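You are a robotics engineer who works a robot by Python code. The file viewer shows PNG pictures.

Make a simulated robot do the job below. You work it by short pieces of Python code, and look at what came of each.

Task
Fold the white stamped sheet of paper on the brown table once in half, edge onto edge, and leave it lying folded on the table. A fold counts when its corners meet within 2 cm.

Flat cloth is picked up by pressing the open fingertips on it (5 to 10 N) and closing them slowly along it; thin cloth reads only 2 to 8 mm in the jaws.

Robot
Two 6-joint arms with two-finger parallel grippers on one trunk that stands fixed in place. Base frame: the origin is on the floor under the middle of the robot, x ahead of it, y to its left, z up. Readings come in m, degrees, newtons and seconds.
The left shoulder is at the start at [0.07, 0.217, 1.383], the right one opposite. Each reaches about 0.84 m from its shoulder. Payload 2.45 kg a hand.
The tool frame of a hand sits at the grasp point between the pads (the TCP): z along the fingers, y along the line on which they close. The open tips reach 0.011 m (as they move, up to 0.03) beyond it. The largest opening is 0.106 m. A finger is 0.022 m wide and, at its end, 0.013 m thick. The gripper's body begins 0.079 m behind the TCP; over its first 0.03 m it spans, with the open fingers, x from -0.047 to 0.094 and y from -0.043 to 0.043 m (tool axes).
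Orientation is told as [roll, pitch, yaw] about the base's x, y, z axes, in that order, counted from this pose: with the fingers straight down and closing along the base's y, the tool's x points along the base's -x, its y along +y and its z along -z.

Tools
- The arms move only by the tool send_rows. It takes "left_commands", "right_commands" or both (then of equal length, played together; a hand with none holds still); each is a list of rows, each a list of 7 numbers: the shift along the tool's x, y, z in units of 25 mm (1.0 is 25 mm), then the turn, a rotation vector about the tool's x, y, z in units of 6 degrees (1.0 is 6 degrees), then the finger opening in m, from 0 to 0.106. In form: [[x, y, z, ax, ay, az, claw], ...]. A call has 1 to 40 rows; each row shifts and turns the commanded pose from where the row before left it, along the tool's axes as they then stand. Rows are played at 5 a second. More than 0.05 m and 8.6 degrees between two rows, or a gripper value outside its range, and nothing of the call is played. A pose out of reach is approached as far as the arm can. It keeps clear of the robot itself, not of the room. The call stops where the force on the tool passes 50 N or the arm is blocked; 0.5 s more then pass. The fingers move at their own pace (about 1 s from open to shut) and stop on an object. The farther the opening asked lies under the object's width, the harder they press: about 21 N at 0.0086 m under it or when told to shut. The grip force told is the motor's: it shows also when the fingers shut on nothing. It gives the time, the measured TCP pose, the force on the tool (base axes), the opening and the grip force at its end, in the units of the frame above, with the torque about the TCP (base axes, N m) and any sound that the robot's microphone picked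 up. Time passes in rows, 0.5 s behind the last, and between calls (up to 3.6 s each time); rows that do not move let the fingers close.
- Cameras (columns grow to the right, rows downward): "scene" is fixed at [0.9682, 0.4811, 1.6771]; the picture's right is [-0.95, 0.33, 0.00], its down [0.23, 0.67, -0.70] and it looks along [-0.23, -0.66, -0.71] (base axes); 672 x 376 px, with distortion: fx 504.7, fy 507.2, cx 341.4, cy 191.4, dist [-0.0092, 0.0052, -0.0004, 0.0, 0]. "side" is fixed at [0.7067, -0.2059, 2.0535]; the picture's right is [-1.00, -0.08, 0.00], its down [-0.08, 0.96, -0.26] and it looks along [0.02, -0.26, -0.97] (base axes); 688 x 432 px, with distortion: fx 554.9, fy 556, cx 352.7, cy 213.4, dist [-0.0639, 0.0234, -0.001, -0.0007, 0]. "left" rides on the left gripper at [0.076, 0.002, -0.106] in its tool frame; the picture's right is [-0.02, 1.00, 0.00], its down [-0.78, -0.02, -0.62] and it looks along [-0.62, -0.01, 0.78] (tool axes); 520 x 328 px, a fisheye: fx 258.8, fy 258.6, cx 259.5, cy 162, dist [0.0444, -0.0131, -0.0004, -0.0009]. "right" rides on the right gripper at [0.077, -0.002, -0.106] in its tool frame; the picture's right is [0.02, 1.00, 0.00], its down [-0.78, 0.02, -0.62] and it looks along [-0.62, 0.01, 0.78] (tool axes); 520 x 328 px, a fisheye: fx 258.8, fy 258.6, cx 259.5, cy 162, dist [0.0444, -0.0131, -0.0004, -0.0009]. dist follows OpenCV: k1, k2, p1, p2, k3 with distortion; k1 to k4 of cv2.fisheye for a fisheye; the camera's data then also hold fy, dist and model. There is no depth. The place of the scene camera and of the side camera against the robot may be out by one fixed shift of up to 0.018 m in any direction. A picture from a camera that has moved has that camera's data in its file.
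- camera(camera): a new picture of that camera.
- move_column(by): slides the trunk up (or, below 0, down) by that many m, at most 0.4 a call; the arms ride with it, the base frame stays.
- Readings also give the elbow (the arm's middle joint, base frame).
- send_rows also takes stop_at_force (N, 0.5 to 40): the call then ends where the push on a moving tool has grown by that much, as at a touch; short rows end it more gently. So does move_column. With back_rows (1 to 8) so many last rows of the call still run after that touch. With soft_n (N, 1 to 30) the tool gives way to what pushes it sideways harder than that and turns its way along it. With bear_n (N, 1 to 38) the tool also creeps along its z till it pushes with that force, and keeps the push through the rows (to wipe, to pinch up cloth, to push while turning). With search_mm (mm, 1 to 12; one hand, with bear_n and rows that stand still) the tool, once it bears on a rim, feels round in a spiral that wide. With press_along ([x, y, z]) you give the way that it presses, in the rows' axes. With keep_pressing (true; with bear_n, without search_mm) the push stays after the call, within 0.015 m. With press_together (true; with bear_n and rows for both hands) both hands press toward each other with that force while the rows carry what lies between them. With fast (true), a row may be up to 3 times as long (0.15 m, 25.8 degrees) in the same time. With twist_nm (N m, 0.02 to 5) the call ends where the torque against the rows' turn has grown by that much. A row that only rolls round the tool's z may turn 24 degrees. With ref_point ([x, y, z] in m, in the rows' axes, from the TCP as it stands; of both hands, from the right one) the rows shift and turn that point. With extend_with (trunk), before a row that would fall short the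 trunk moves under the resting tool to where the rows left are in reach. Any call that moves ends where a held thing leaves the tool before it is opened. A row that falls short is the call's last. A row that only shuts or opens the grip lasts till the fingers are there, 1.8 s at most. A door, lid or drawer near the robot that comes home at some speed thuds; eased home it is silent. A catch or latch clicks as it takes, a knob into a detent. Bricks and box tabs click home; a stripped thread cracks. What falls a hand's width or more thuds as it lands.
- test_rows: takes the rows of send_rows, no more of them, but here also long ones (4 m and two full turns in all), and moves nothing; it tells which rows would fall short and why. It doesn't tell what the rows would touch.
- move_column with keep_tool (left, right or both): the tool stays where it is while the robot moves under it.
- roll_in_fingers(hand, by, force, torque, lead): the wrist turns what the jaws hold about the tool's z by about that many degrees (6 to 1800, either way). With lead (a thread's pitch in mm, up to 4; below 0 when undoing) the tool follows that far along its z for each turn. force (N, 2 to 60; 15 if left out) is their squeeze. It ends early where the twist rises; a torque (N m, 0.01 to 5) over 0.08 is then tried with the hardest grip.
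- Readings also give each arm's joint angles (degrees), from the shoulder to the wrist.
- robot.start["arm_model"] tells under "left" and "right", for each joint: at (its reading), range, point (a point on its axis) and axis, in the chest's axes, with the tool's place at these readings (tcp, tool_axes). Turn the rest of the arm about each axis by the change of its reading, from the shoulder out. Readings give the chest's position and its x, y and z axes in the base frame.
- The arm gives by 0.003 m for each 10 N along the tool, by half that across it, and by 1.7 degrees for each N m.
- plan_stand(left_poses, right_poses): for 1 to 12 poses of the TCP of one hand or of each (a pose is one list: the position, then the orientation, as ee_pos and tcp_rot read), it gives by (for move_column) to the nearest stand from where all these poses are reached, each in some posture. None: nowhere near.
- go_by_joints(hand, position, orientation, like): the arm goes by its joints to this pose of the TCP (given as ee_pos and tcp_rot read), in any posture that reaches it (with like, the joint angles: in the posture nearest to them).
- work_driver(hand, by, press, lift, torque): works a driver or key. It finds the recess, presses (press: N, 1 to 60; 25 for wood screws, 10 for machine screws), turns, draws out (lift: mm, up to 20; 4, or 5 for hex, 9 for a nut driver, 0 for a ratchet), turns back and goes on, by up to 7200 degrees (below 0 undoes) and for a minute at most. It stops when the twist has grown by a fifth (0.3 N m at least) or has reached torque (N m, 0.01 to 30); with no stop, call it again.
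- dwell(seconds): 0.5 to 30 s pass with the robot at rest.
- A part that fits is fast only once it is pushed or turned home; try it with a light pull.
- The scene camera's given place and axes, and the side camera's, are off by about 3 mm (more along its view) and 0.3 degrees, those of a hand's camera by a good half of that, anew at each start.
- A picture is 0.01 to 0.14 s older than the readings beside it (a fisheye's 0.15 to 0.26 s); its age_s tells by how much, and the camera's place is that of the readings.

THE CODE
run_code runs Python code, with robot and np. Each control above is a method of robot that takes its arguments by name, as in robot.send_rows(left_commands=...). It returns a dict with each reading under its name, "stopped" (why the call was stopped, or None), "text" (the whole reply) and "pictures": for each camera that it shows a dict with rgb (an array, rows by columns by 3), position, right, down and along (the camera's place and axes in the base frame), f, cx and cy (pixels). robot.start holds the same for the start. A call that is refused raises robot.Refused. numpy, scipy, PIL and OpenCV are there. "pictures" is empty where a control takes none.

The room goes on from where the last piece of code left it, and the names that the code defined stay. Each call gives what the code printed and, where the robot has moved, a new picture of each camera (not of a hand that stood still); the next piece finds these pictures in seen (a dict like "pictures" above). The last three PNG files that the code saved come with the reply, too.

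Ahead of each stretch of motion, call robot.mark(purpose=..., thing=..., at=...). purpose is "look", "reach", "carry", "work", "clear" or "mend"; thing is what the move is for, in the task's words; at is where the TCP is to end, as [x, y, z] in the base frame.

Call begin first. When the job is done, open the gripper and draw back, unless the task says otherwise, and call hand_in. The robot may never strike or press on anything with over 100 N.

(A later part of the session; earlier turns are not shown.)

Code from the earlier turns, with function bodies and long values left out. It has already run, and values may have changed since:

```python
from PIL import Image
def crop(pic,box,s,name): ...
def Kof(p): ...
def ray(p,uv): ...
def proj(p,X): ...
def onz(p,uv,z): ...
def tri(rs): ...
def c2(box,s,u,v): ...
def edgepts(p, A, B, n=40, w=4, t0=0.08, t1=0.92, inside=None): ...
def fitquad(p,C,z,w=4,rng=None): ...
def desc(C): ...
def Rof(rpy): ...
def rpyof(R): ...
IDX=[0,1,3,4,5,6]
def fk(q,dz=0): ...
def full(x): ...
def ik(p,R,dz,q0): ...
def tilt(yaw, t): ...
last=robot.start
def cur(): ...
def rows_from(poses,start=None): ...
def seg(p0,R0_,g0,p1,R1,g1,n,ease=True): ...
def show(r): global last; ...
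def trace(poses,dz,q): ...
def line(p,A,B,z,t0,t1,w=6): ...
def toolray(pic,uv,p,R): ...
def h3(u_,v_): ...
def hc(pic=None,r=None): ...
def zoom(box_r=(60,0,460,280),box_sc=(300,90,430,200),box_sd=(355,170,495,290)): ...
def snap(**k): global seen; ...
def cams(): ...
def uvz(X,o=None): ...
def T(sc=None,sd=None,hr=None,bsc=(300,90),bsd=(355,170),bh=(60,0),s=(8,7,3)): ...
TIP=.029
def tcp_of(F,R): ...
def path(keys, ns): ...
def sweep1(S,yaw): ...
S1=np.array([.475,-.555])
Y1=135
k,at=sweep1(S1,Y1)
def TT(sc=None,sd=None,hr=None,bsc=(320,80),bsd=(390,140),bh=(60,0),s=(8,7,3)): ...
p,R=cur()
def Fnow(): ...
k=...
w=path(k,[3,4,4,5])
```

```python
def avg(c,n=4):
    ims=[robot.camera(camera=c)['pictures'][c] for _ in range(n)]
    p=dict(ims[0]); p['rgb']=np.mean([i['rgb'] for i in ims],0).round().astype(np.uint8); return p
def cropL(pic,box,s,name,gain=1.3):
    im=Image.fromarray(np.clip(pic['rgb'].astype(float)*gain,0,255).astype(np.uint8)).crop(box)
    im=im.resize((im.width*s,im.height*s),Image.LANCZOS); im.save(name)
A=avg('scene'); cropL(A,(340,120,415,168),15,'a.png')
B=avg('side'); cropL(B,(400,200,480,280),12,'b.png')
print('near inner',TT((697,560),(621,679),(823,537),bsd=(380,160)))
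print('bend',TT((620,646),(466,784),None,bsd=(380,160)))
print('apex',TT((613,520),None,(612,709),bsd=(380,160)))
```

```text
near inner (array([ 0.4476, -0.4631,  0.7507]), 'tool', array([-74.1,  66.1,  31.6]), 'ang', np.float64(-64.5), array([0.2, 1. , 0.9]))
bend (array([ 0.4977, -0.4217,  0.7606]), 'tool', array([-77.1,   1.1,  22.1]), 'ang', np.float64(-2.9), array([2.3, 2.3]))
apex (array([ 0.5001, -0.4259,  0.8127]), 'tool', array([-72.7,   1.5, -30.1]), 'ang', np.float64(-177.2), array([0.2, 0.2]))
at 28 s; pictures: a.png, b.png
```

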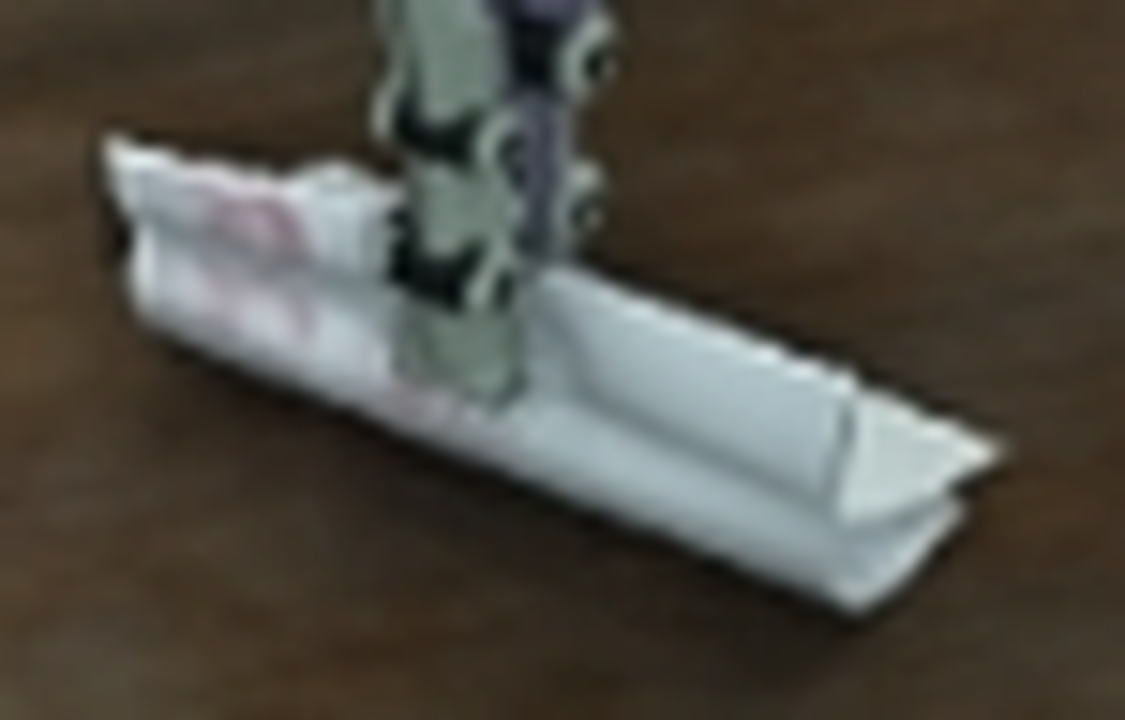

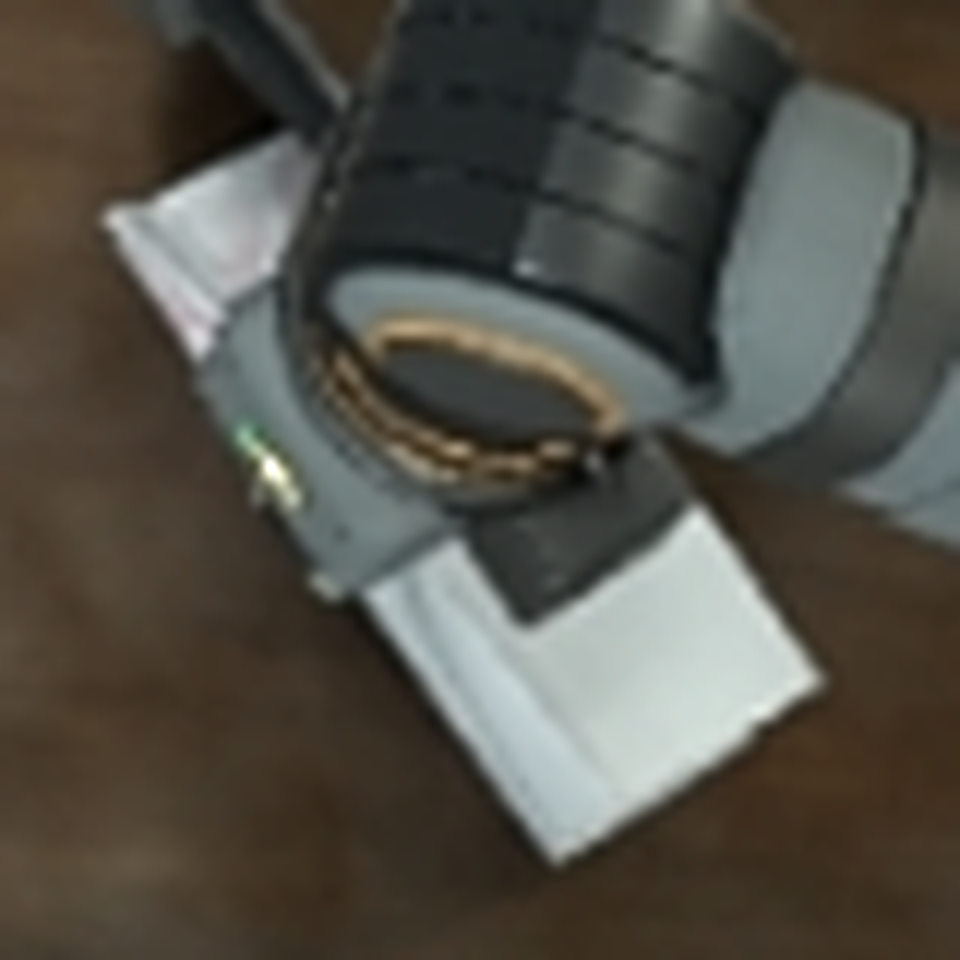

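```python
def onplane(cam,uv,x=-.075):
    o,d=ray(cam,uv); p,R=cur(); F=p+R[:,2]*TIP
    o=R.T@(o-F); d=R.T@d; return ((o+d*(x-o[0])/d[0])*1000).round(1)
a,b,h=cams()
for nm,q_ in dict(apex=(852,392),kink=(836,522),h2=(858,612),far=(965,510),near=(1005,447)).items(): print(nm,onplane(a,c2((340,120),15,*q_)))
for nm,q_ in dict(apex=(108,135),kink=(133,220),mid=(128,275),h2=(140,315)).items(): print('outer',nm,onplane(a,c2((340,120),15,*q_),.073))
k=[[*Fnow(),127.1,0,0],[.575,-.485,.838,108,0,0]]
w=path(k,[7])
robot.mark(purpose='work',thing='white stamped sheet of paper',at=list(w[-1][0]))
show(robot.send_rows(right_commands=rows_from(w)))
snap(box_sc=(310,80,440,190),box_sd=(360,165,500,285))
```

```text
apex [-75.   -2.1 -29.7]
kink [-75.   -3.6  -1.2]
h2 [-75.    8.6  28.7]
far [-75.   49.1  33.6]
near [-75.   63.4  28.7]
outer apex [ 73.  -12.4 -28.6]
outer kink [73.  -4.  -3.6]
outer mid [73.  -5.5  8.2]
outer h2 [73.  -1.3 20.4]
stopped None t 29.9 pos [0.5738, -0.4866, 0.8683] rot [0.1, 0.1, 108.0] F [-0.2, 0.2, 0.5] T [0.02, 0.03, 0.01] open 0.0016 ff 20.8 q [45.9, 32.1, 0.0, 55.7, 22.4, -104.9, -126.1]
["right joints allow a turn about the tool's z of: [290.0, -40.0]"]
at 30 s; pictures: scene, right, side, a.png, b.png, c.png
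```

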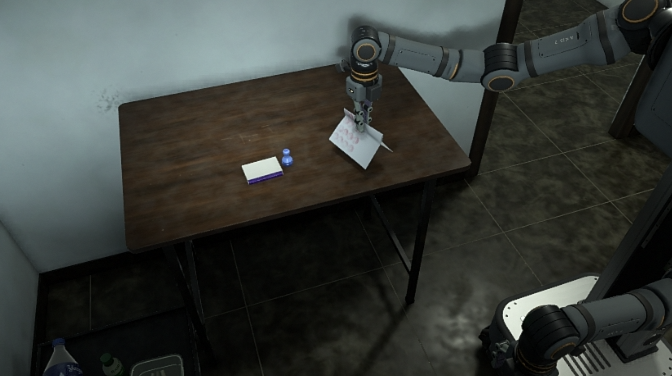

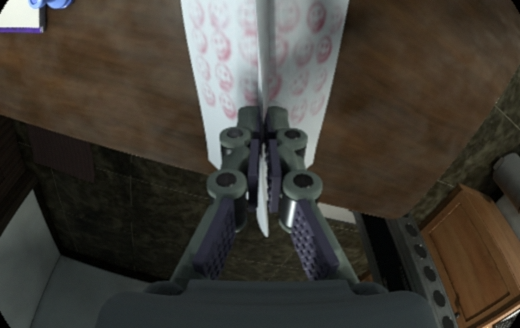

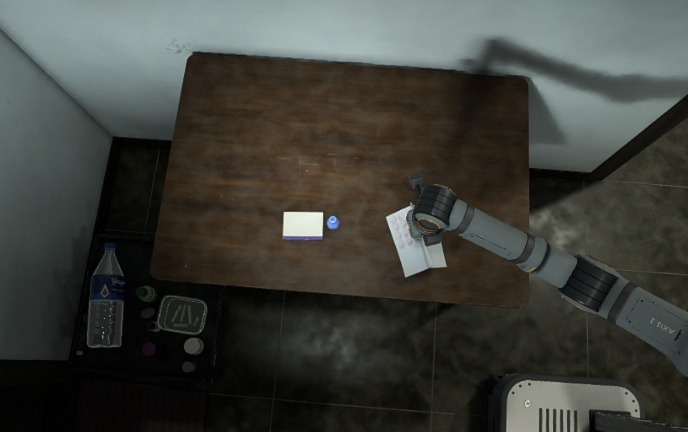

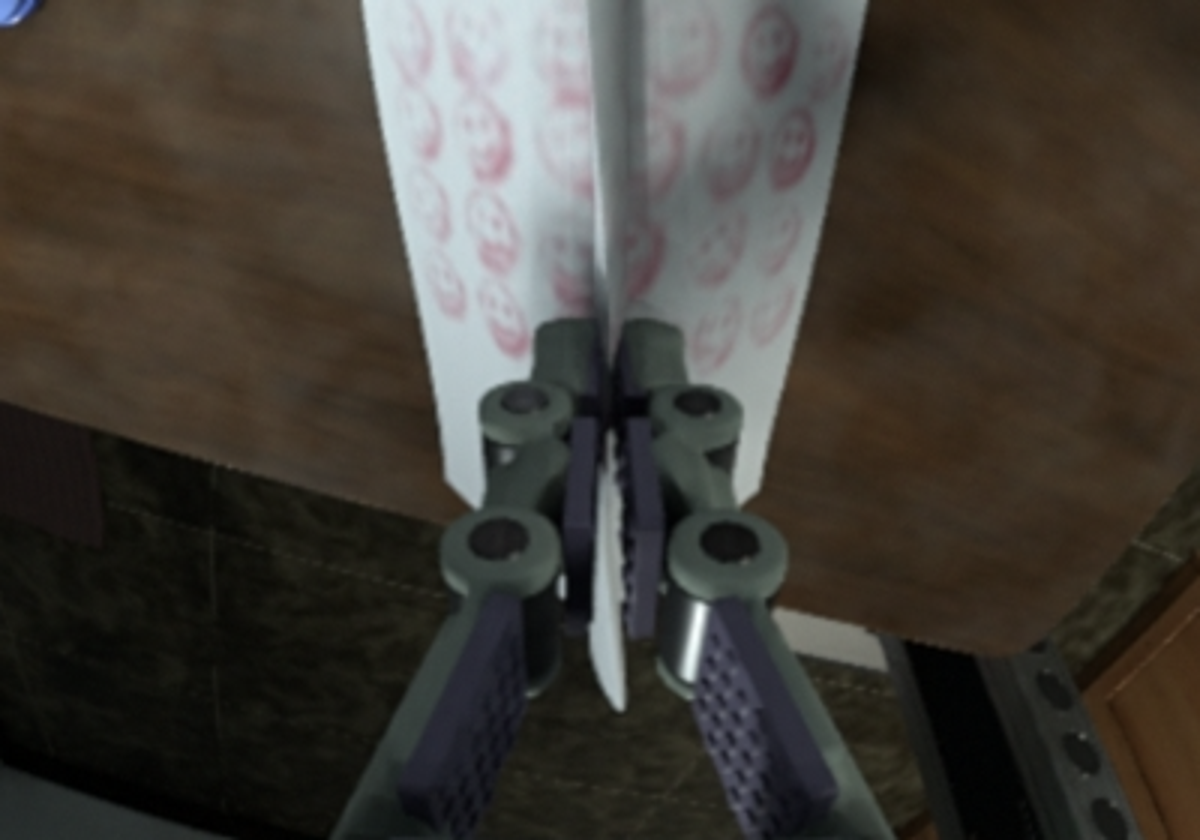

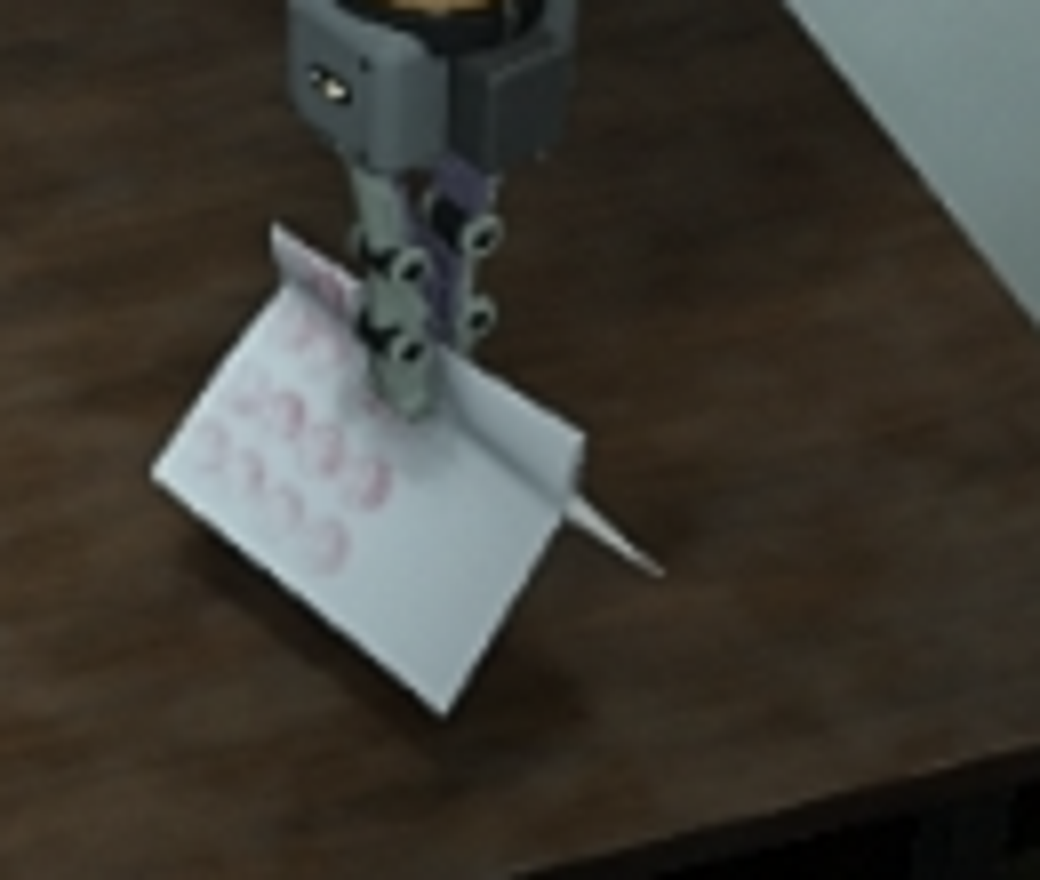

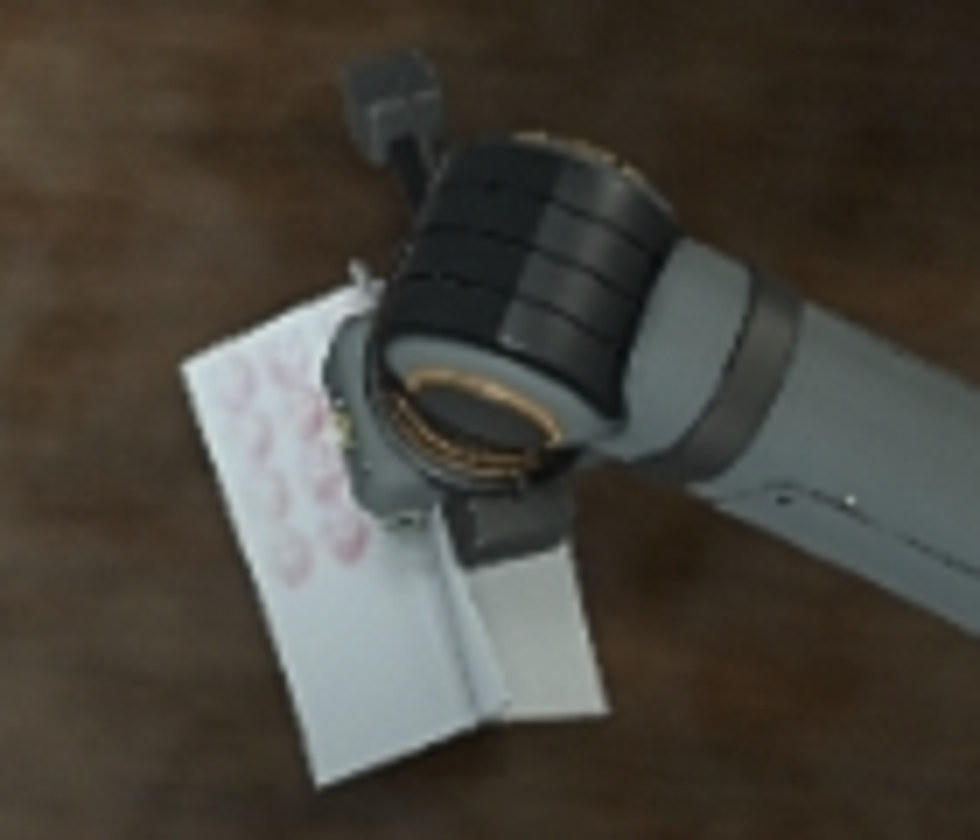

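```python
print('far inner',TT((444,718),(317,790),(445,481),bsc=(310,80),bsd=(360,165)))
print('near inner',TT((664,576),(609,713),(760,492),bsc=(310,80),bsd=(360,165)))
def mk(S,yaw):
    d=np.array([np.sin(np.radians(yaw)),-np.cos(np.radians(yaw))])
    return lambda s,z:[S[0]+d[0]*s,S[1]+d[1]*s,.75+z]
Y2=100; at2=mk([.635,-.49],Y2)
k=[[*Fnow(),108,0,0],[*at2(0,.087),Y2,50,0],[*at2(-.012,.076),Y2,50,0],[*at2(-.045,.060),Y2,49,0],[*at2(-.07,.038),Y2,47,0],[*at2(-.09,.019),Y2,42,0],[*at2(-.108,.010),Y2,15,0]]
w=path(k,[10,3,4,3,3,6])
qq=np.array(last['right_joint angles'])
for a_,B,g in w[::3]:
    qq,e=ik(a_,B,-.2,qq); print(a_.round(3),qq[IDX].round(0),round(e,3))
t=robot.test_rows(right_commands=rows_from(w))['text']; print(t)
assert t.startswith('every')
robot.mark(purpose='work',thing='white stamped sheet of paper',at=list(w[-1][0]))
show(robot.send_rows(right_commands=rows_from(w)))
print(Fnow())
snap(box_sc=(300,90,430,200),box_sd=(360,165,500,285))
```

```text
far inner (array([ 0.598 , -0.3978,  0.7794]), 'tool', array([-77.1, -50.6,  59.7]), 'ang', np.float64(40.3), array([1.3, 1.6, 2.6]))
near inner (array([ 0.505 , -0.4309,  0.7853]), 'tool', array([-74.4,  48. ,  54. ]), 'ang', np.float64(-41.7), array([1.2, 2. , 1. ]))
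[ 0.583 -0.488  0.868] [  42.   35.   60.   31.  -98. -123.] 0.0
[ 0.601 -0.491  0.864] [  25.   45.   72.   54.  -75. -116.] 0.0
[ 0.61  -0.492  0.859] [  15.   49.   76.   65.  -54. -116.] 0.0
[ 0.613 -0.494  0.856] [  11.   50.   77.   70.  -46. -118.] 0.0
[ 0.601 -0.496  0.845] [   8.   51.   78.   72.  -44. -119.] 0.0
[ 0.578 -0.5    0.834] [   1.   55.   81.   77.  -40. -118.] 0.0
[ 0.553 -0.505  0.815] [  -6.   59.   83.   81.  -36. -118.] 0.0
[ 0.532 -0.508  0.794] [  -9.   60.   83.   80.  -36. -117.] 0.0
[ 0.522 -0.51   0.788] [  -5.   59.   83.   72.  -47. -112.] 0.0
[ 0.519 -0.51   0.787] [   9.   51.   78.   57.  -71. -111.] 0.0
every row is in reach
Traceback (most recent call last):
  File "code25", line 16, in <module>
    show(robot.send_rows(right_commands=rows_from(w)))
         ~~~~~~~~~~~~~~~^^^^^^^^^^^^^^^^^^^^^^^^^^^^^
Refused: row 1 steps farther than a row can; nothing moved
at 30 s; pictures: scene, side
```

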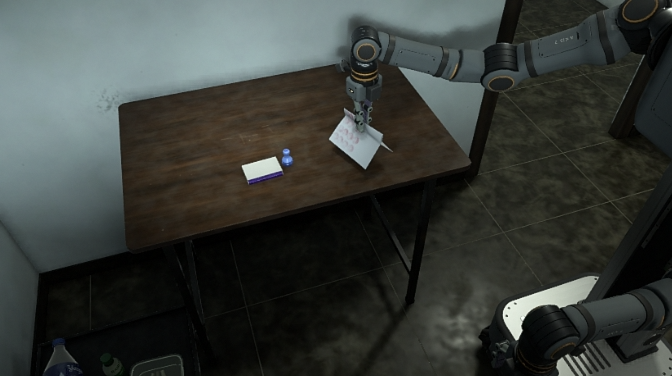

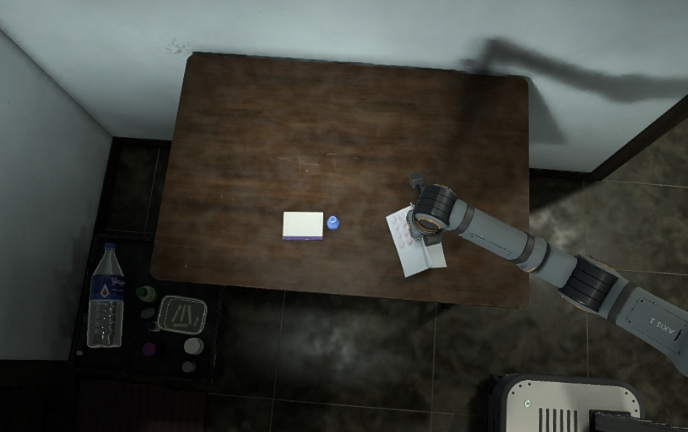

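```python
def chk(w):
    r=np.array(rows_from(w)); return np.linalg.norm(r[:,:3],axis=1).max()*.025, np.linalg.norm(r[:,3:6],axis=1).max()*6, len(r)
k=[[*Fnow(),108,0,0],[.605,-.488,.838,104,25,0],[*at2(0,.087),Y2,50,0],[*at2(-.012,.076),Y2,50,0],[*at2(-.045,.060),Y2,50,0],[*at2(-.07,.038),Y2,50,0],[*at2(-.092,.016),Y2,50,0]]
w=path(k,[5,5,3,4,3,4]); print(chk(w))
t=robot.test_rows(right_commands=rows_from(w))['text']; print(t)
assert t.startswith('every')
robot.mark(purpose='work',thing='white stamped sheet of paper',at=list(w[-1][0]))
show(robot.send_rows(right_commands=rows_from(w)))
print(Fnow())
snap(box_sc=(300,90,430,200),box_sd=(360,165,500,285))
```

```text
(np.float64(0.011837422704619882), np.float64(6.683853876775045), 24)
every row is in reach
stopped None t 35.2 pos [0.523, -0.5085, 0.7842] rot [-50.1, 0.1, 100.1] F [0.0, 0.6, -0.3] T [-0.02, 0.02, -0.05] open 0.0016 ff 19.9 q [-15.8, 62.0, 0.0, 83.7, 93.1, -25.2, -127.4]
["right joints allow a turn about the tool's z of: [300.0, -40.0]"]
[ 0.5449 -0.5046  0.7656]
at 35 s; pictures: scene, right, side, a.png, b.png, c.png
```

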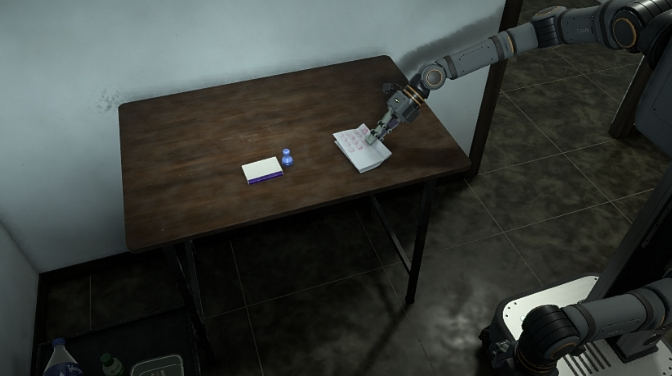

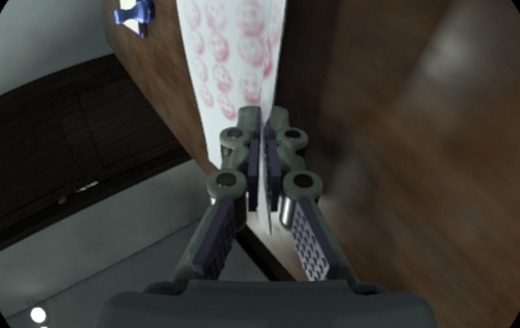

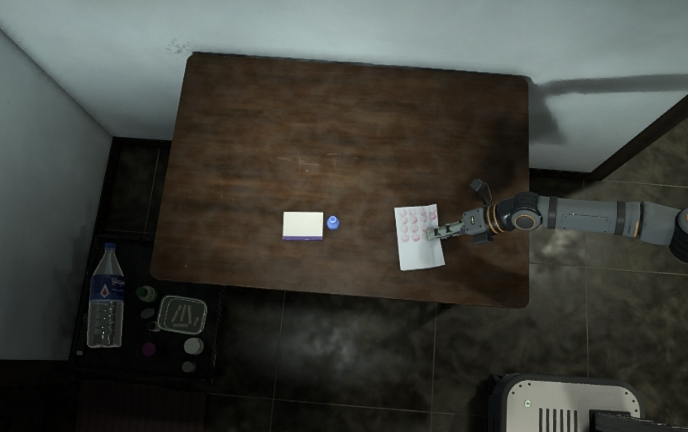

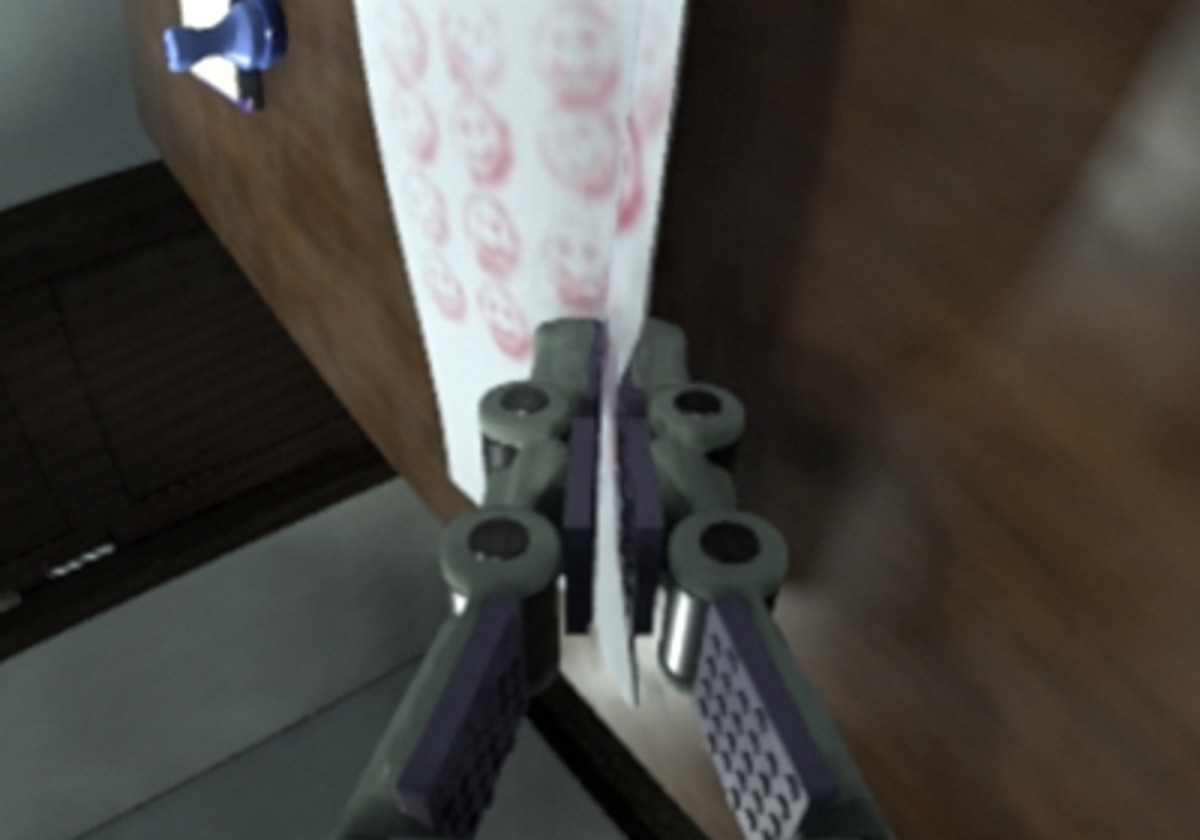

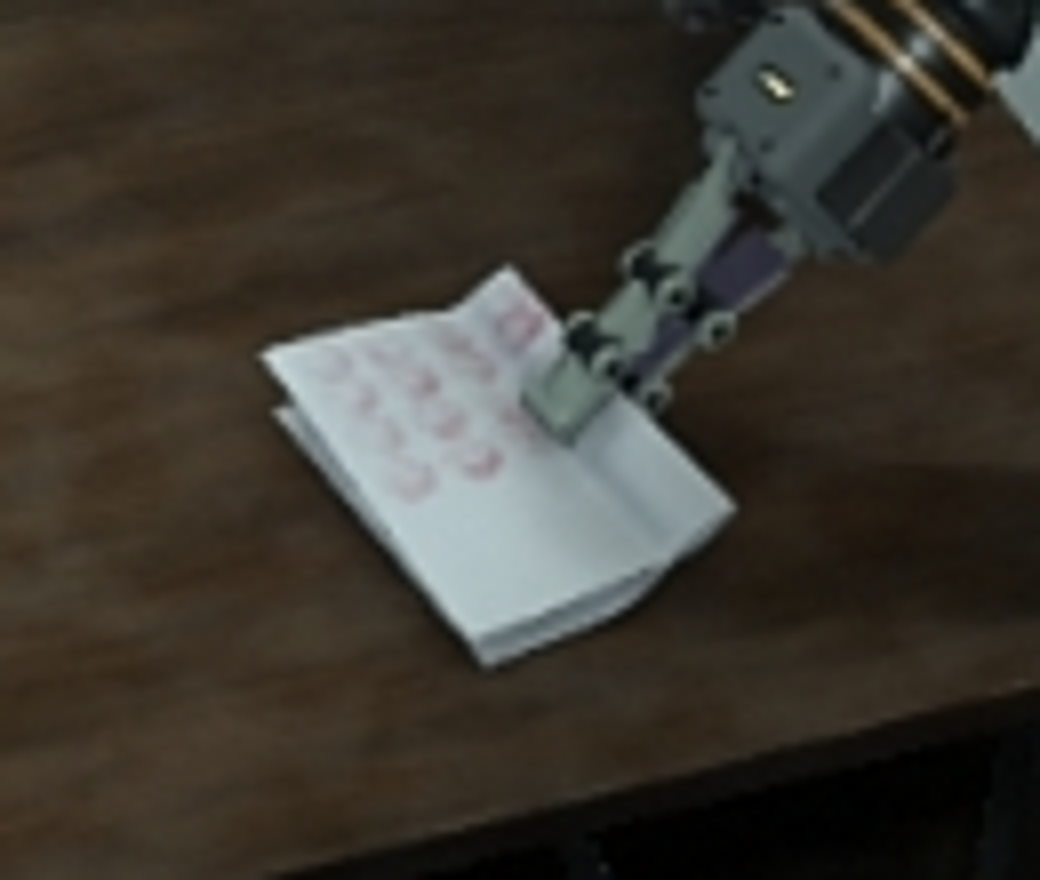

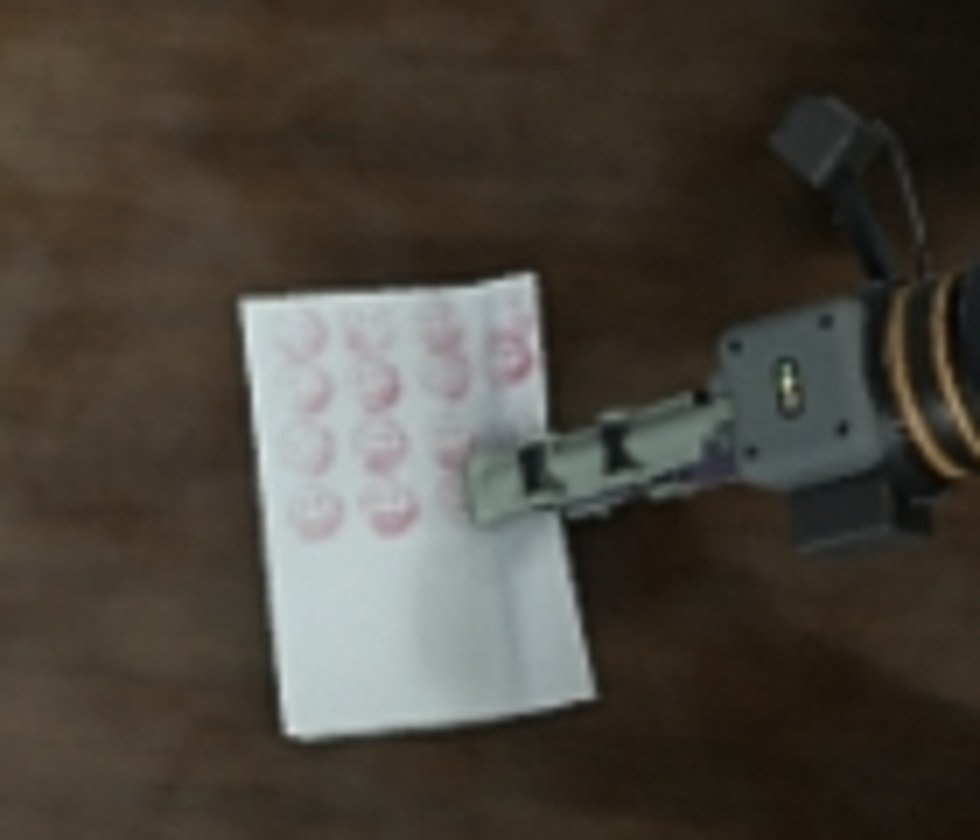

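```python
robot.mark(purpose='work',thing='white stamped sheet of paper',at=list(cur()[0]))
show(robot.send_rows(right_commands=[[0,0,0,0,0,0,.006]]*3))
snap(box_sc=(300,90,430,200),box_sd=(360,165,500,285))
```

```text
stopped None t 40.9 pos [0.5235, -0.5087, 0.7845] rot [-50.0, -0.1, 100.0] F [0.4, 0.3, 0.4] T [0.04, -0.03, -0.02] open 0.0053 ff 0.2 q [-15.6, 61.9, 0.0, 83.6, 93.0, -25.4, -127.4]
["right joints allow a turn about the tool's z of: [300.0, -40.0]"]
at 41 s; pictures: scene, right, side, a.png, b.png, c.png
```

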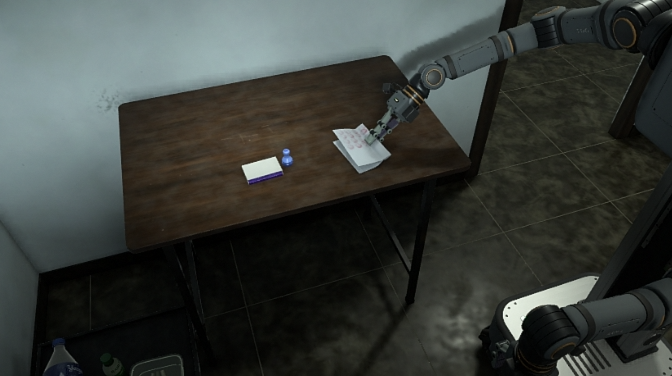

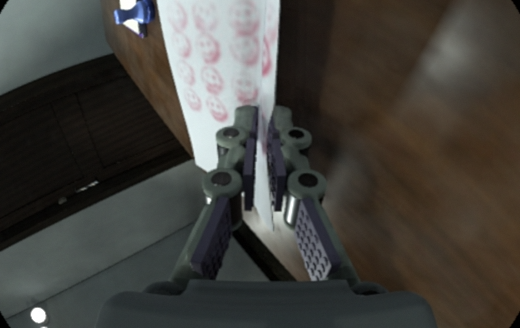

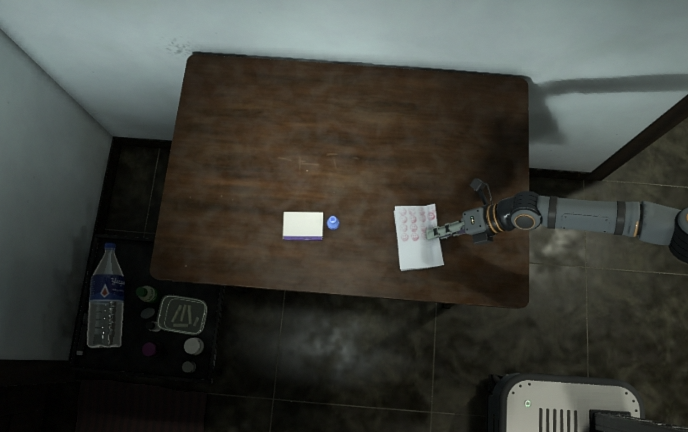

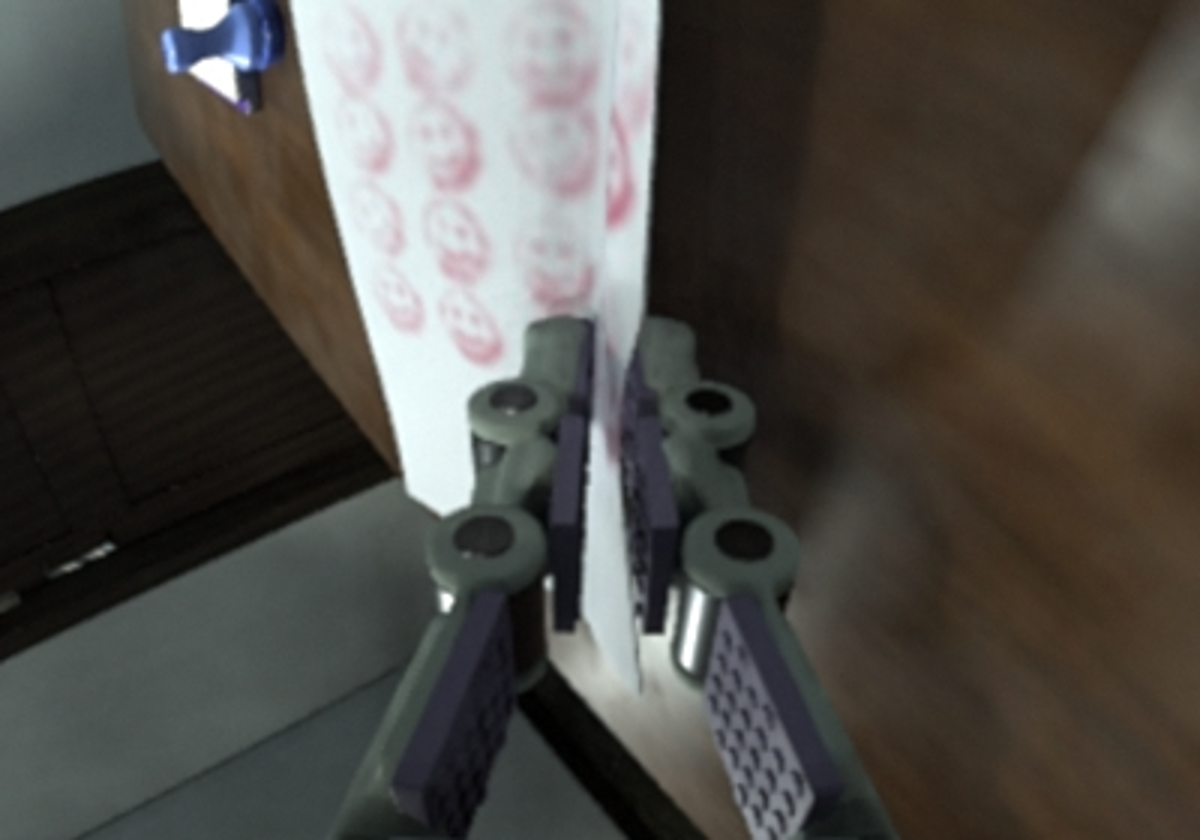

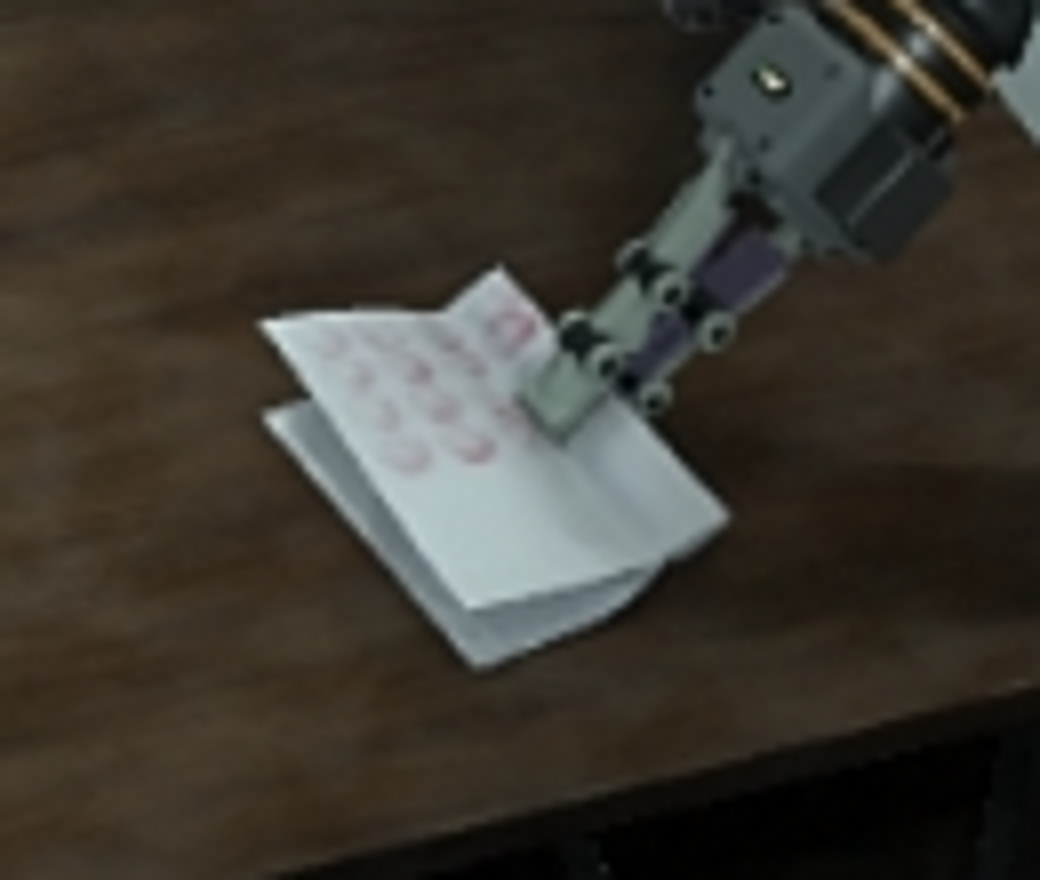

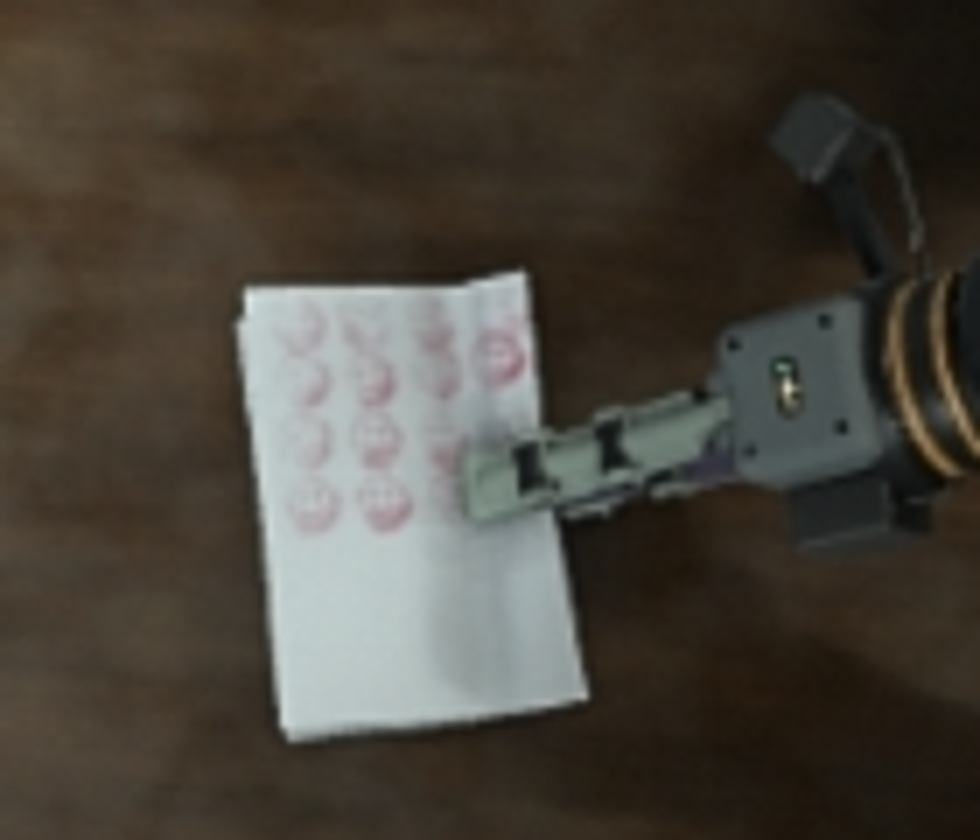

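```python
A=avg('scene'); cropL(A,(325,115,400,180),15,'a.png',1.2)
a,b,h=cams()
for nm,q_ in dict(apex=(730,517),kink=(672,560),h2=(605,622),low=(478,671),top=(467,609)).items(): print(nm,onplane(a,c2((300,90),8,*q_)))
for nm,q_ in dict(apex=(499,265),kink=(440,312),top=(259,322),low=(262,415)).items(): print('outer',nm,onplane(a,c2((300,90),8,*q_),.073))
```

```text
apex [-75.    9.2 -23.7]
kink [-75.    2.2  -0.6]
h2 [-75.   -1.4  29.5]
low [-75.  -33.1  67.2]
top [-75.  -59.1  51.9]
outer apex [ 73.    3.2 -25.9]
outer kink [73.  -3.1  0.1]
outer top [ 73.  -67.7  40.7]
outer low [ 73.  -35.6  66.9]
at 41 s; pictures: a.png
```

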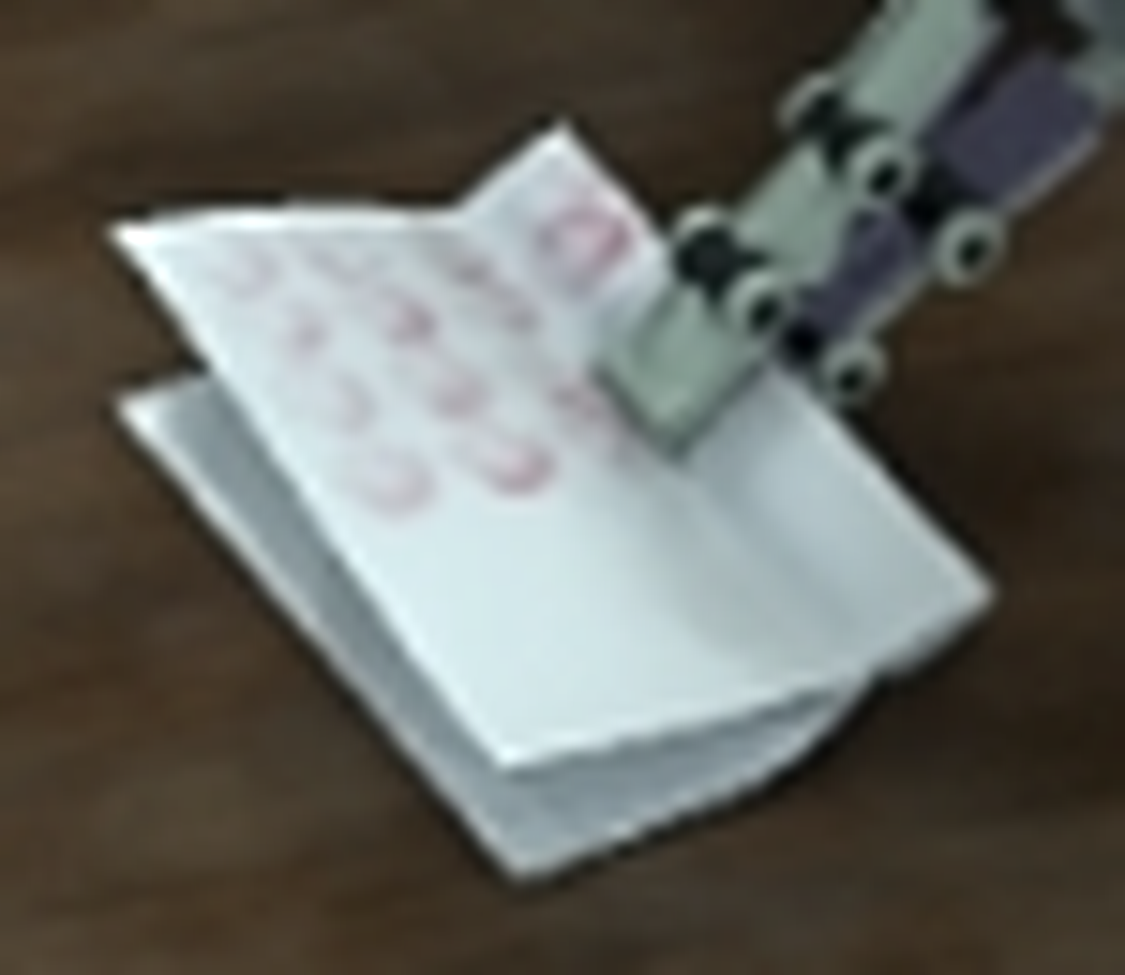

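```python
Fa=Fnow(); at3=mk(Fa[:2],Y2)
k=[[*Fa,Y2,50,0],[*at3(-.006,.012),Y2,32,0],[*at3(-.012,.008),Y2,14,0],[*at3(-.016,.006),Y2,0,0]]
w=[(cur()[0],cur()[1],0.)]*3+path(k,[4,3,3]); print(chk(w))
robot.mark(purpose='mend',thing='white stamped sheet of paper',at=list(w[-1][0]-[0,0,.005]))
show(robot.send_rows(right_commands=rows_from(w)))
assert last['stopped'] is None
show(robot.send_rows(right_commands=[[0,0,0,0,0,0,0]]*8,bear_n=5))
print(Fnow())
snap(box_sc=(300,90,430,200),box_sd=(360,165,500,285))
```

```text
(np.float64(0.0010908558379297466), np.float64(6.349315068493144), 13)
stopped None t 44.6 pos [0.5304, -0.5063, 0.7856] rot [-0.2, 0.3, 99.9] F [-0.6, -0.4, 0.7] T [0.04, -0.02, -0.01] open 0.0016 ff 21.1 q [32.3, 36.1, 0.0, 58.9, 29.9, -95.6, -117.8]
["right joints allow a turn about the tool's z of: [290.0, -50.0]"]
stopped None t 46.4 pos [0.53, -0.506, 0.7824] rot [-0.2, 0.2, 99.9] F [-0.6, 0.8, 5.9] T [0.02, -0.03, 0.02] open 0.0016 ff 21.3 q [32.6, 35.9, 0.0, 57.8, 29.7, -94.9, -118.2]
["right joints allow a turn about the tool's z of: [290.0, -50.0]"]
[ 0.5301 -0.5061  0.7534]
at 46 s; pictures: scene, right, side, a.png, b.png, c.png
```

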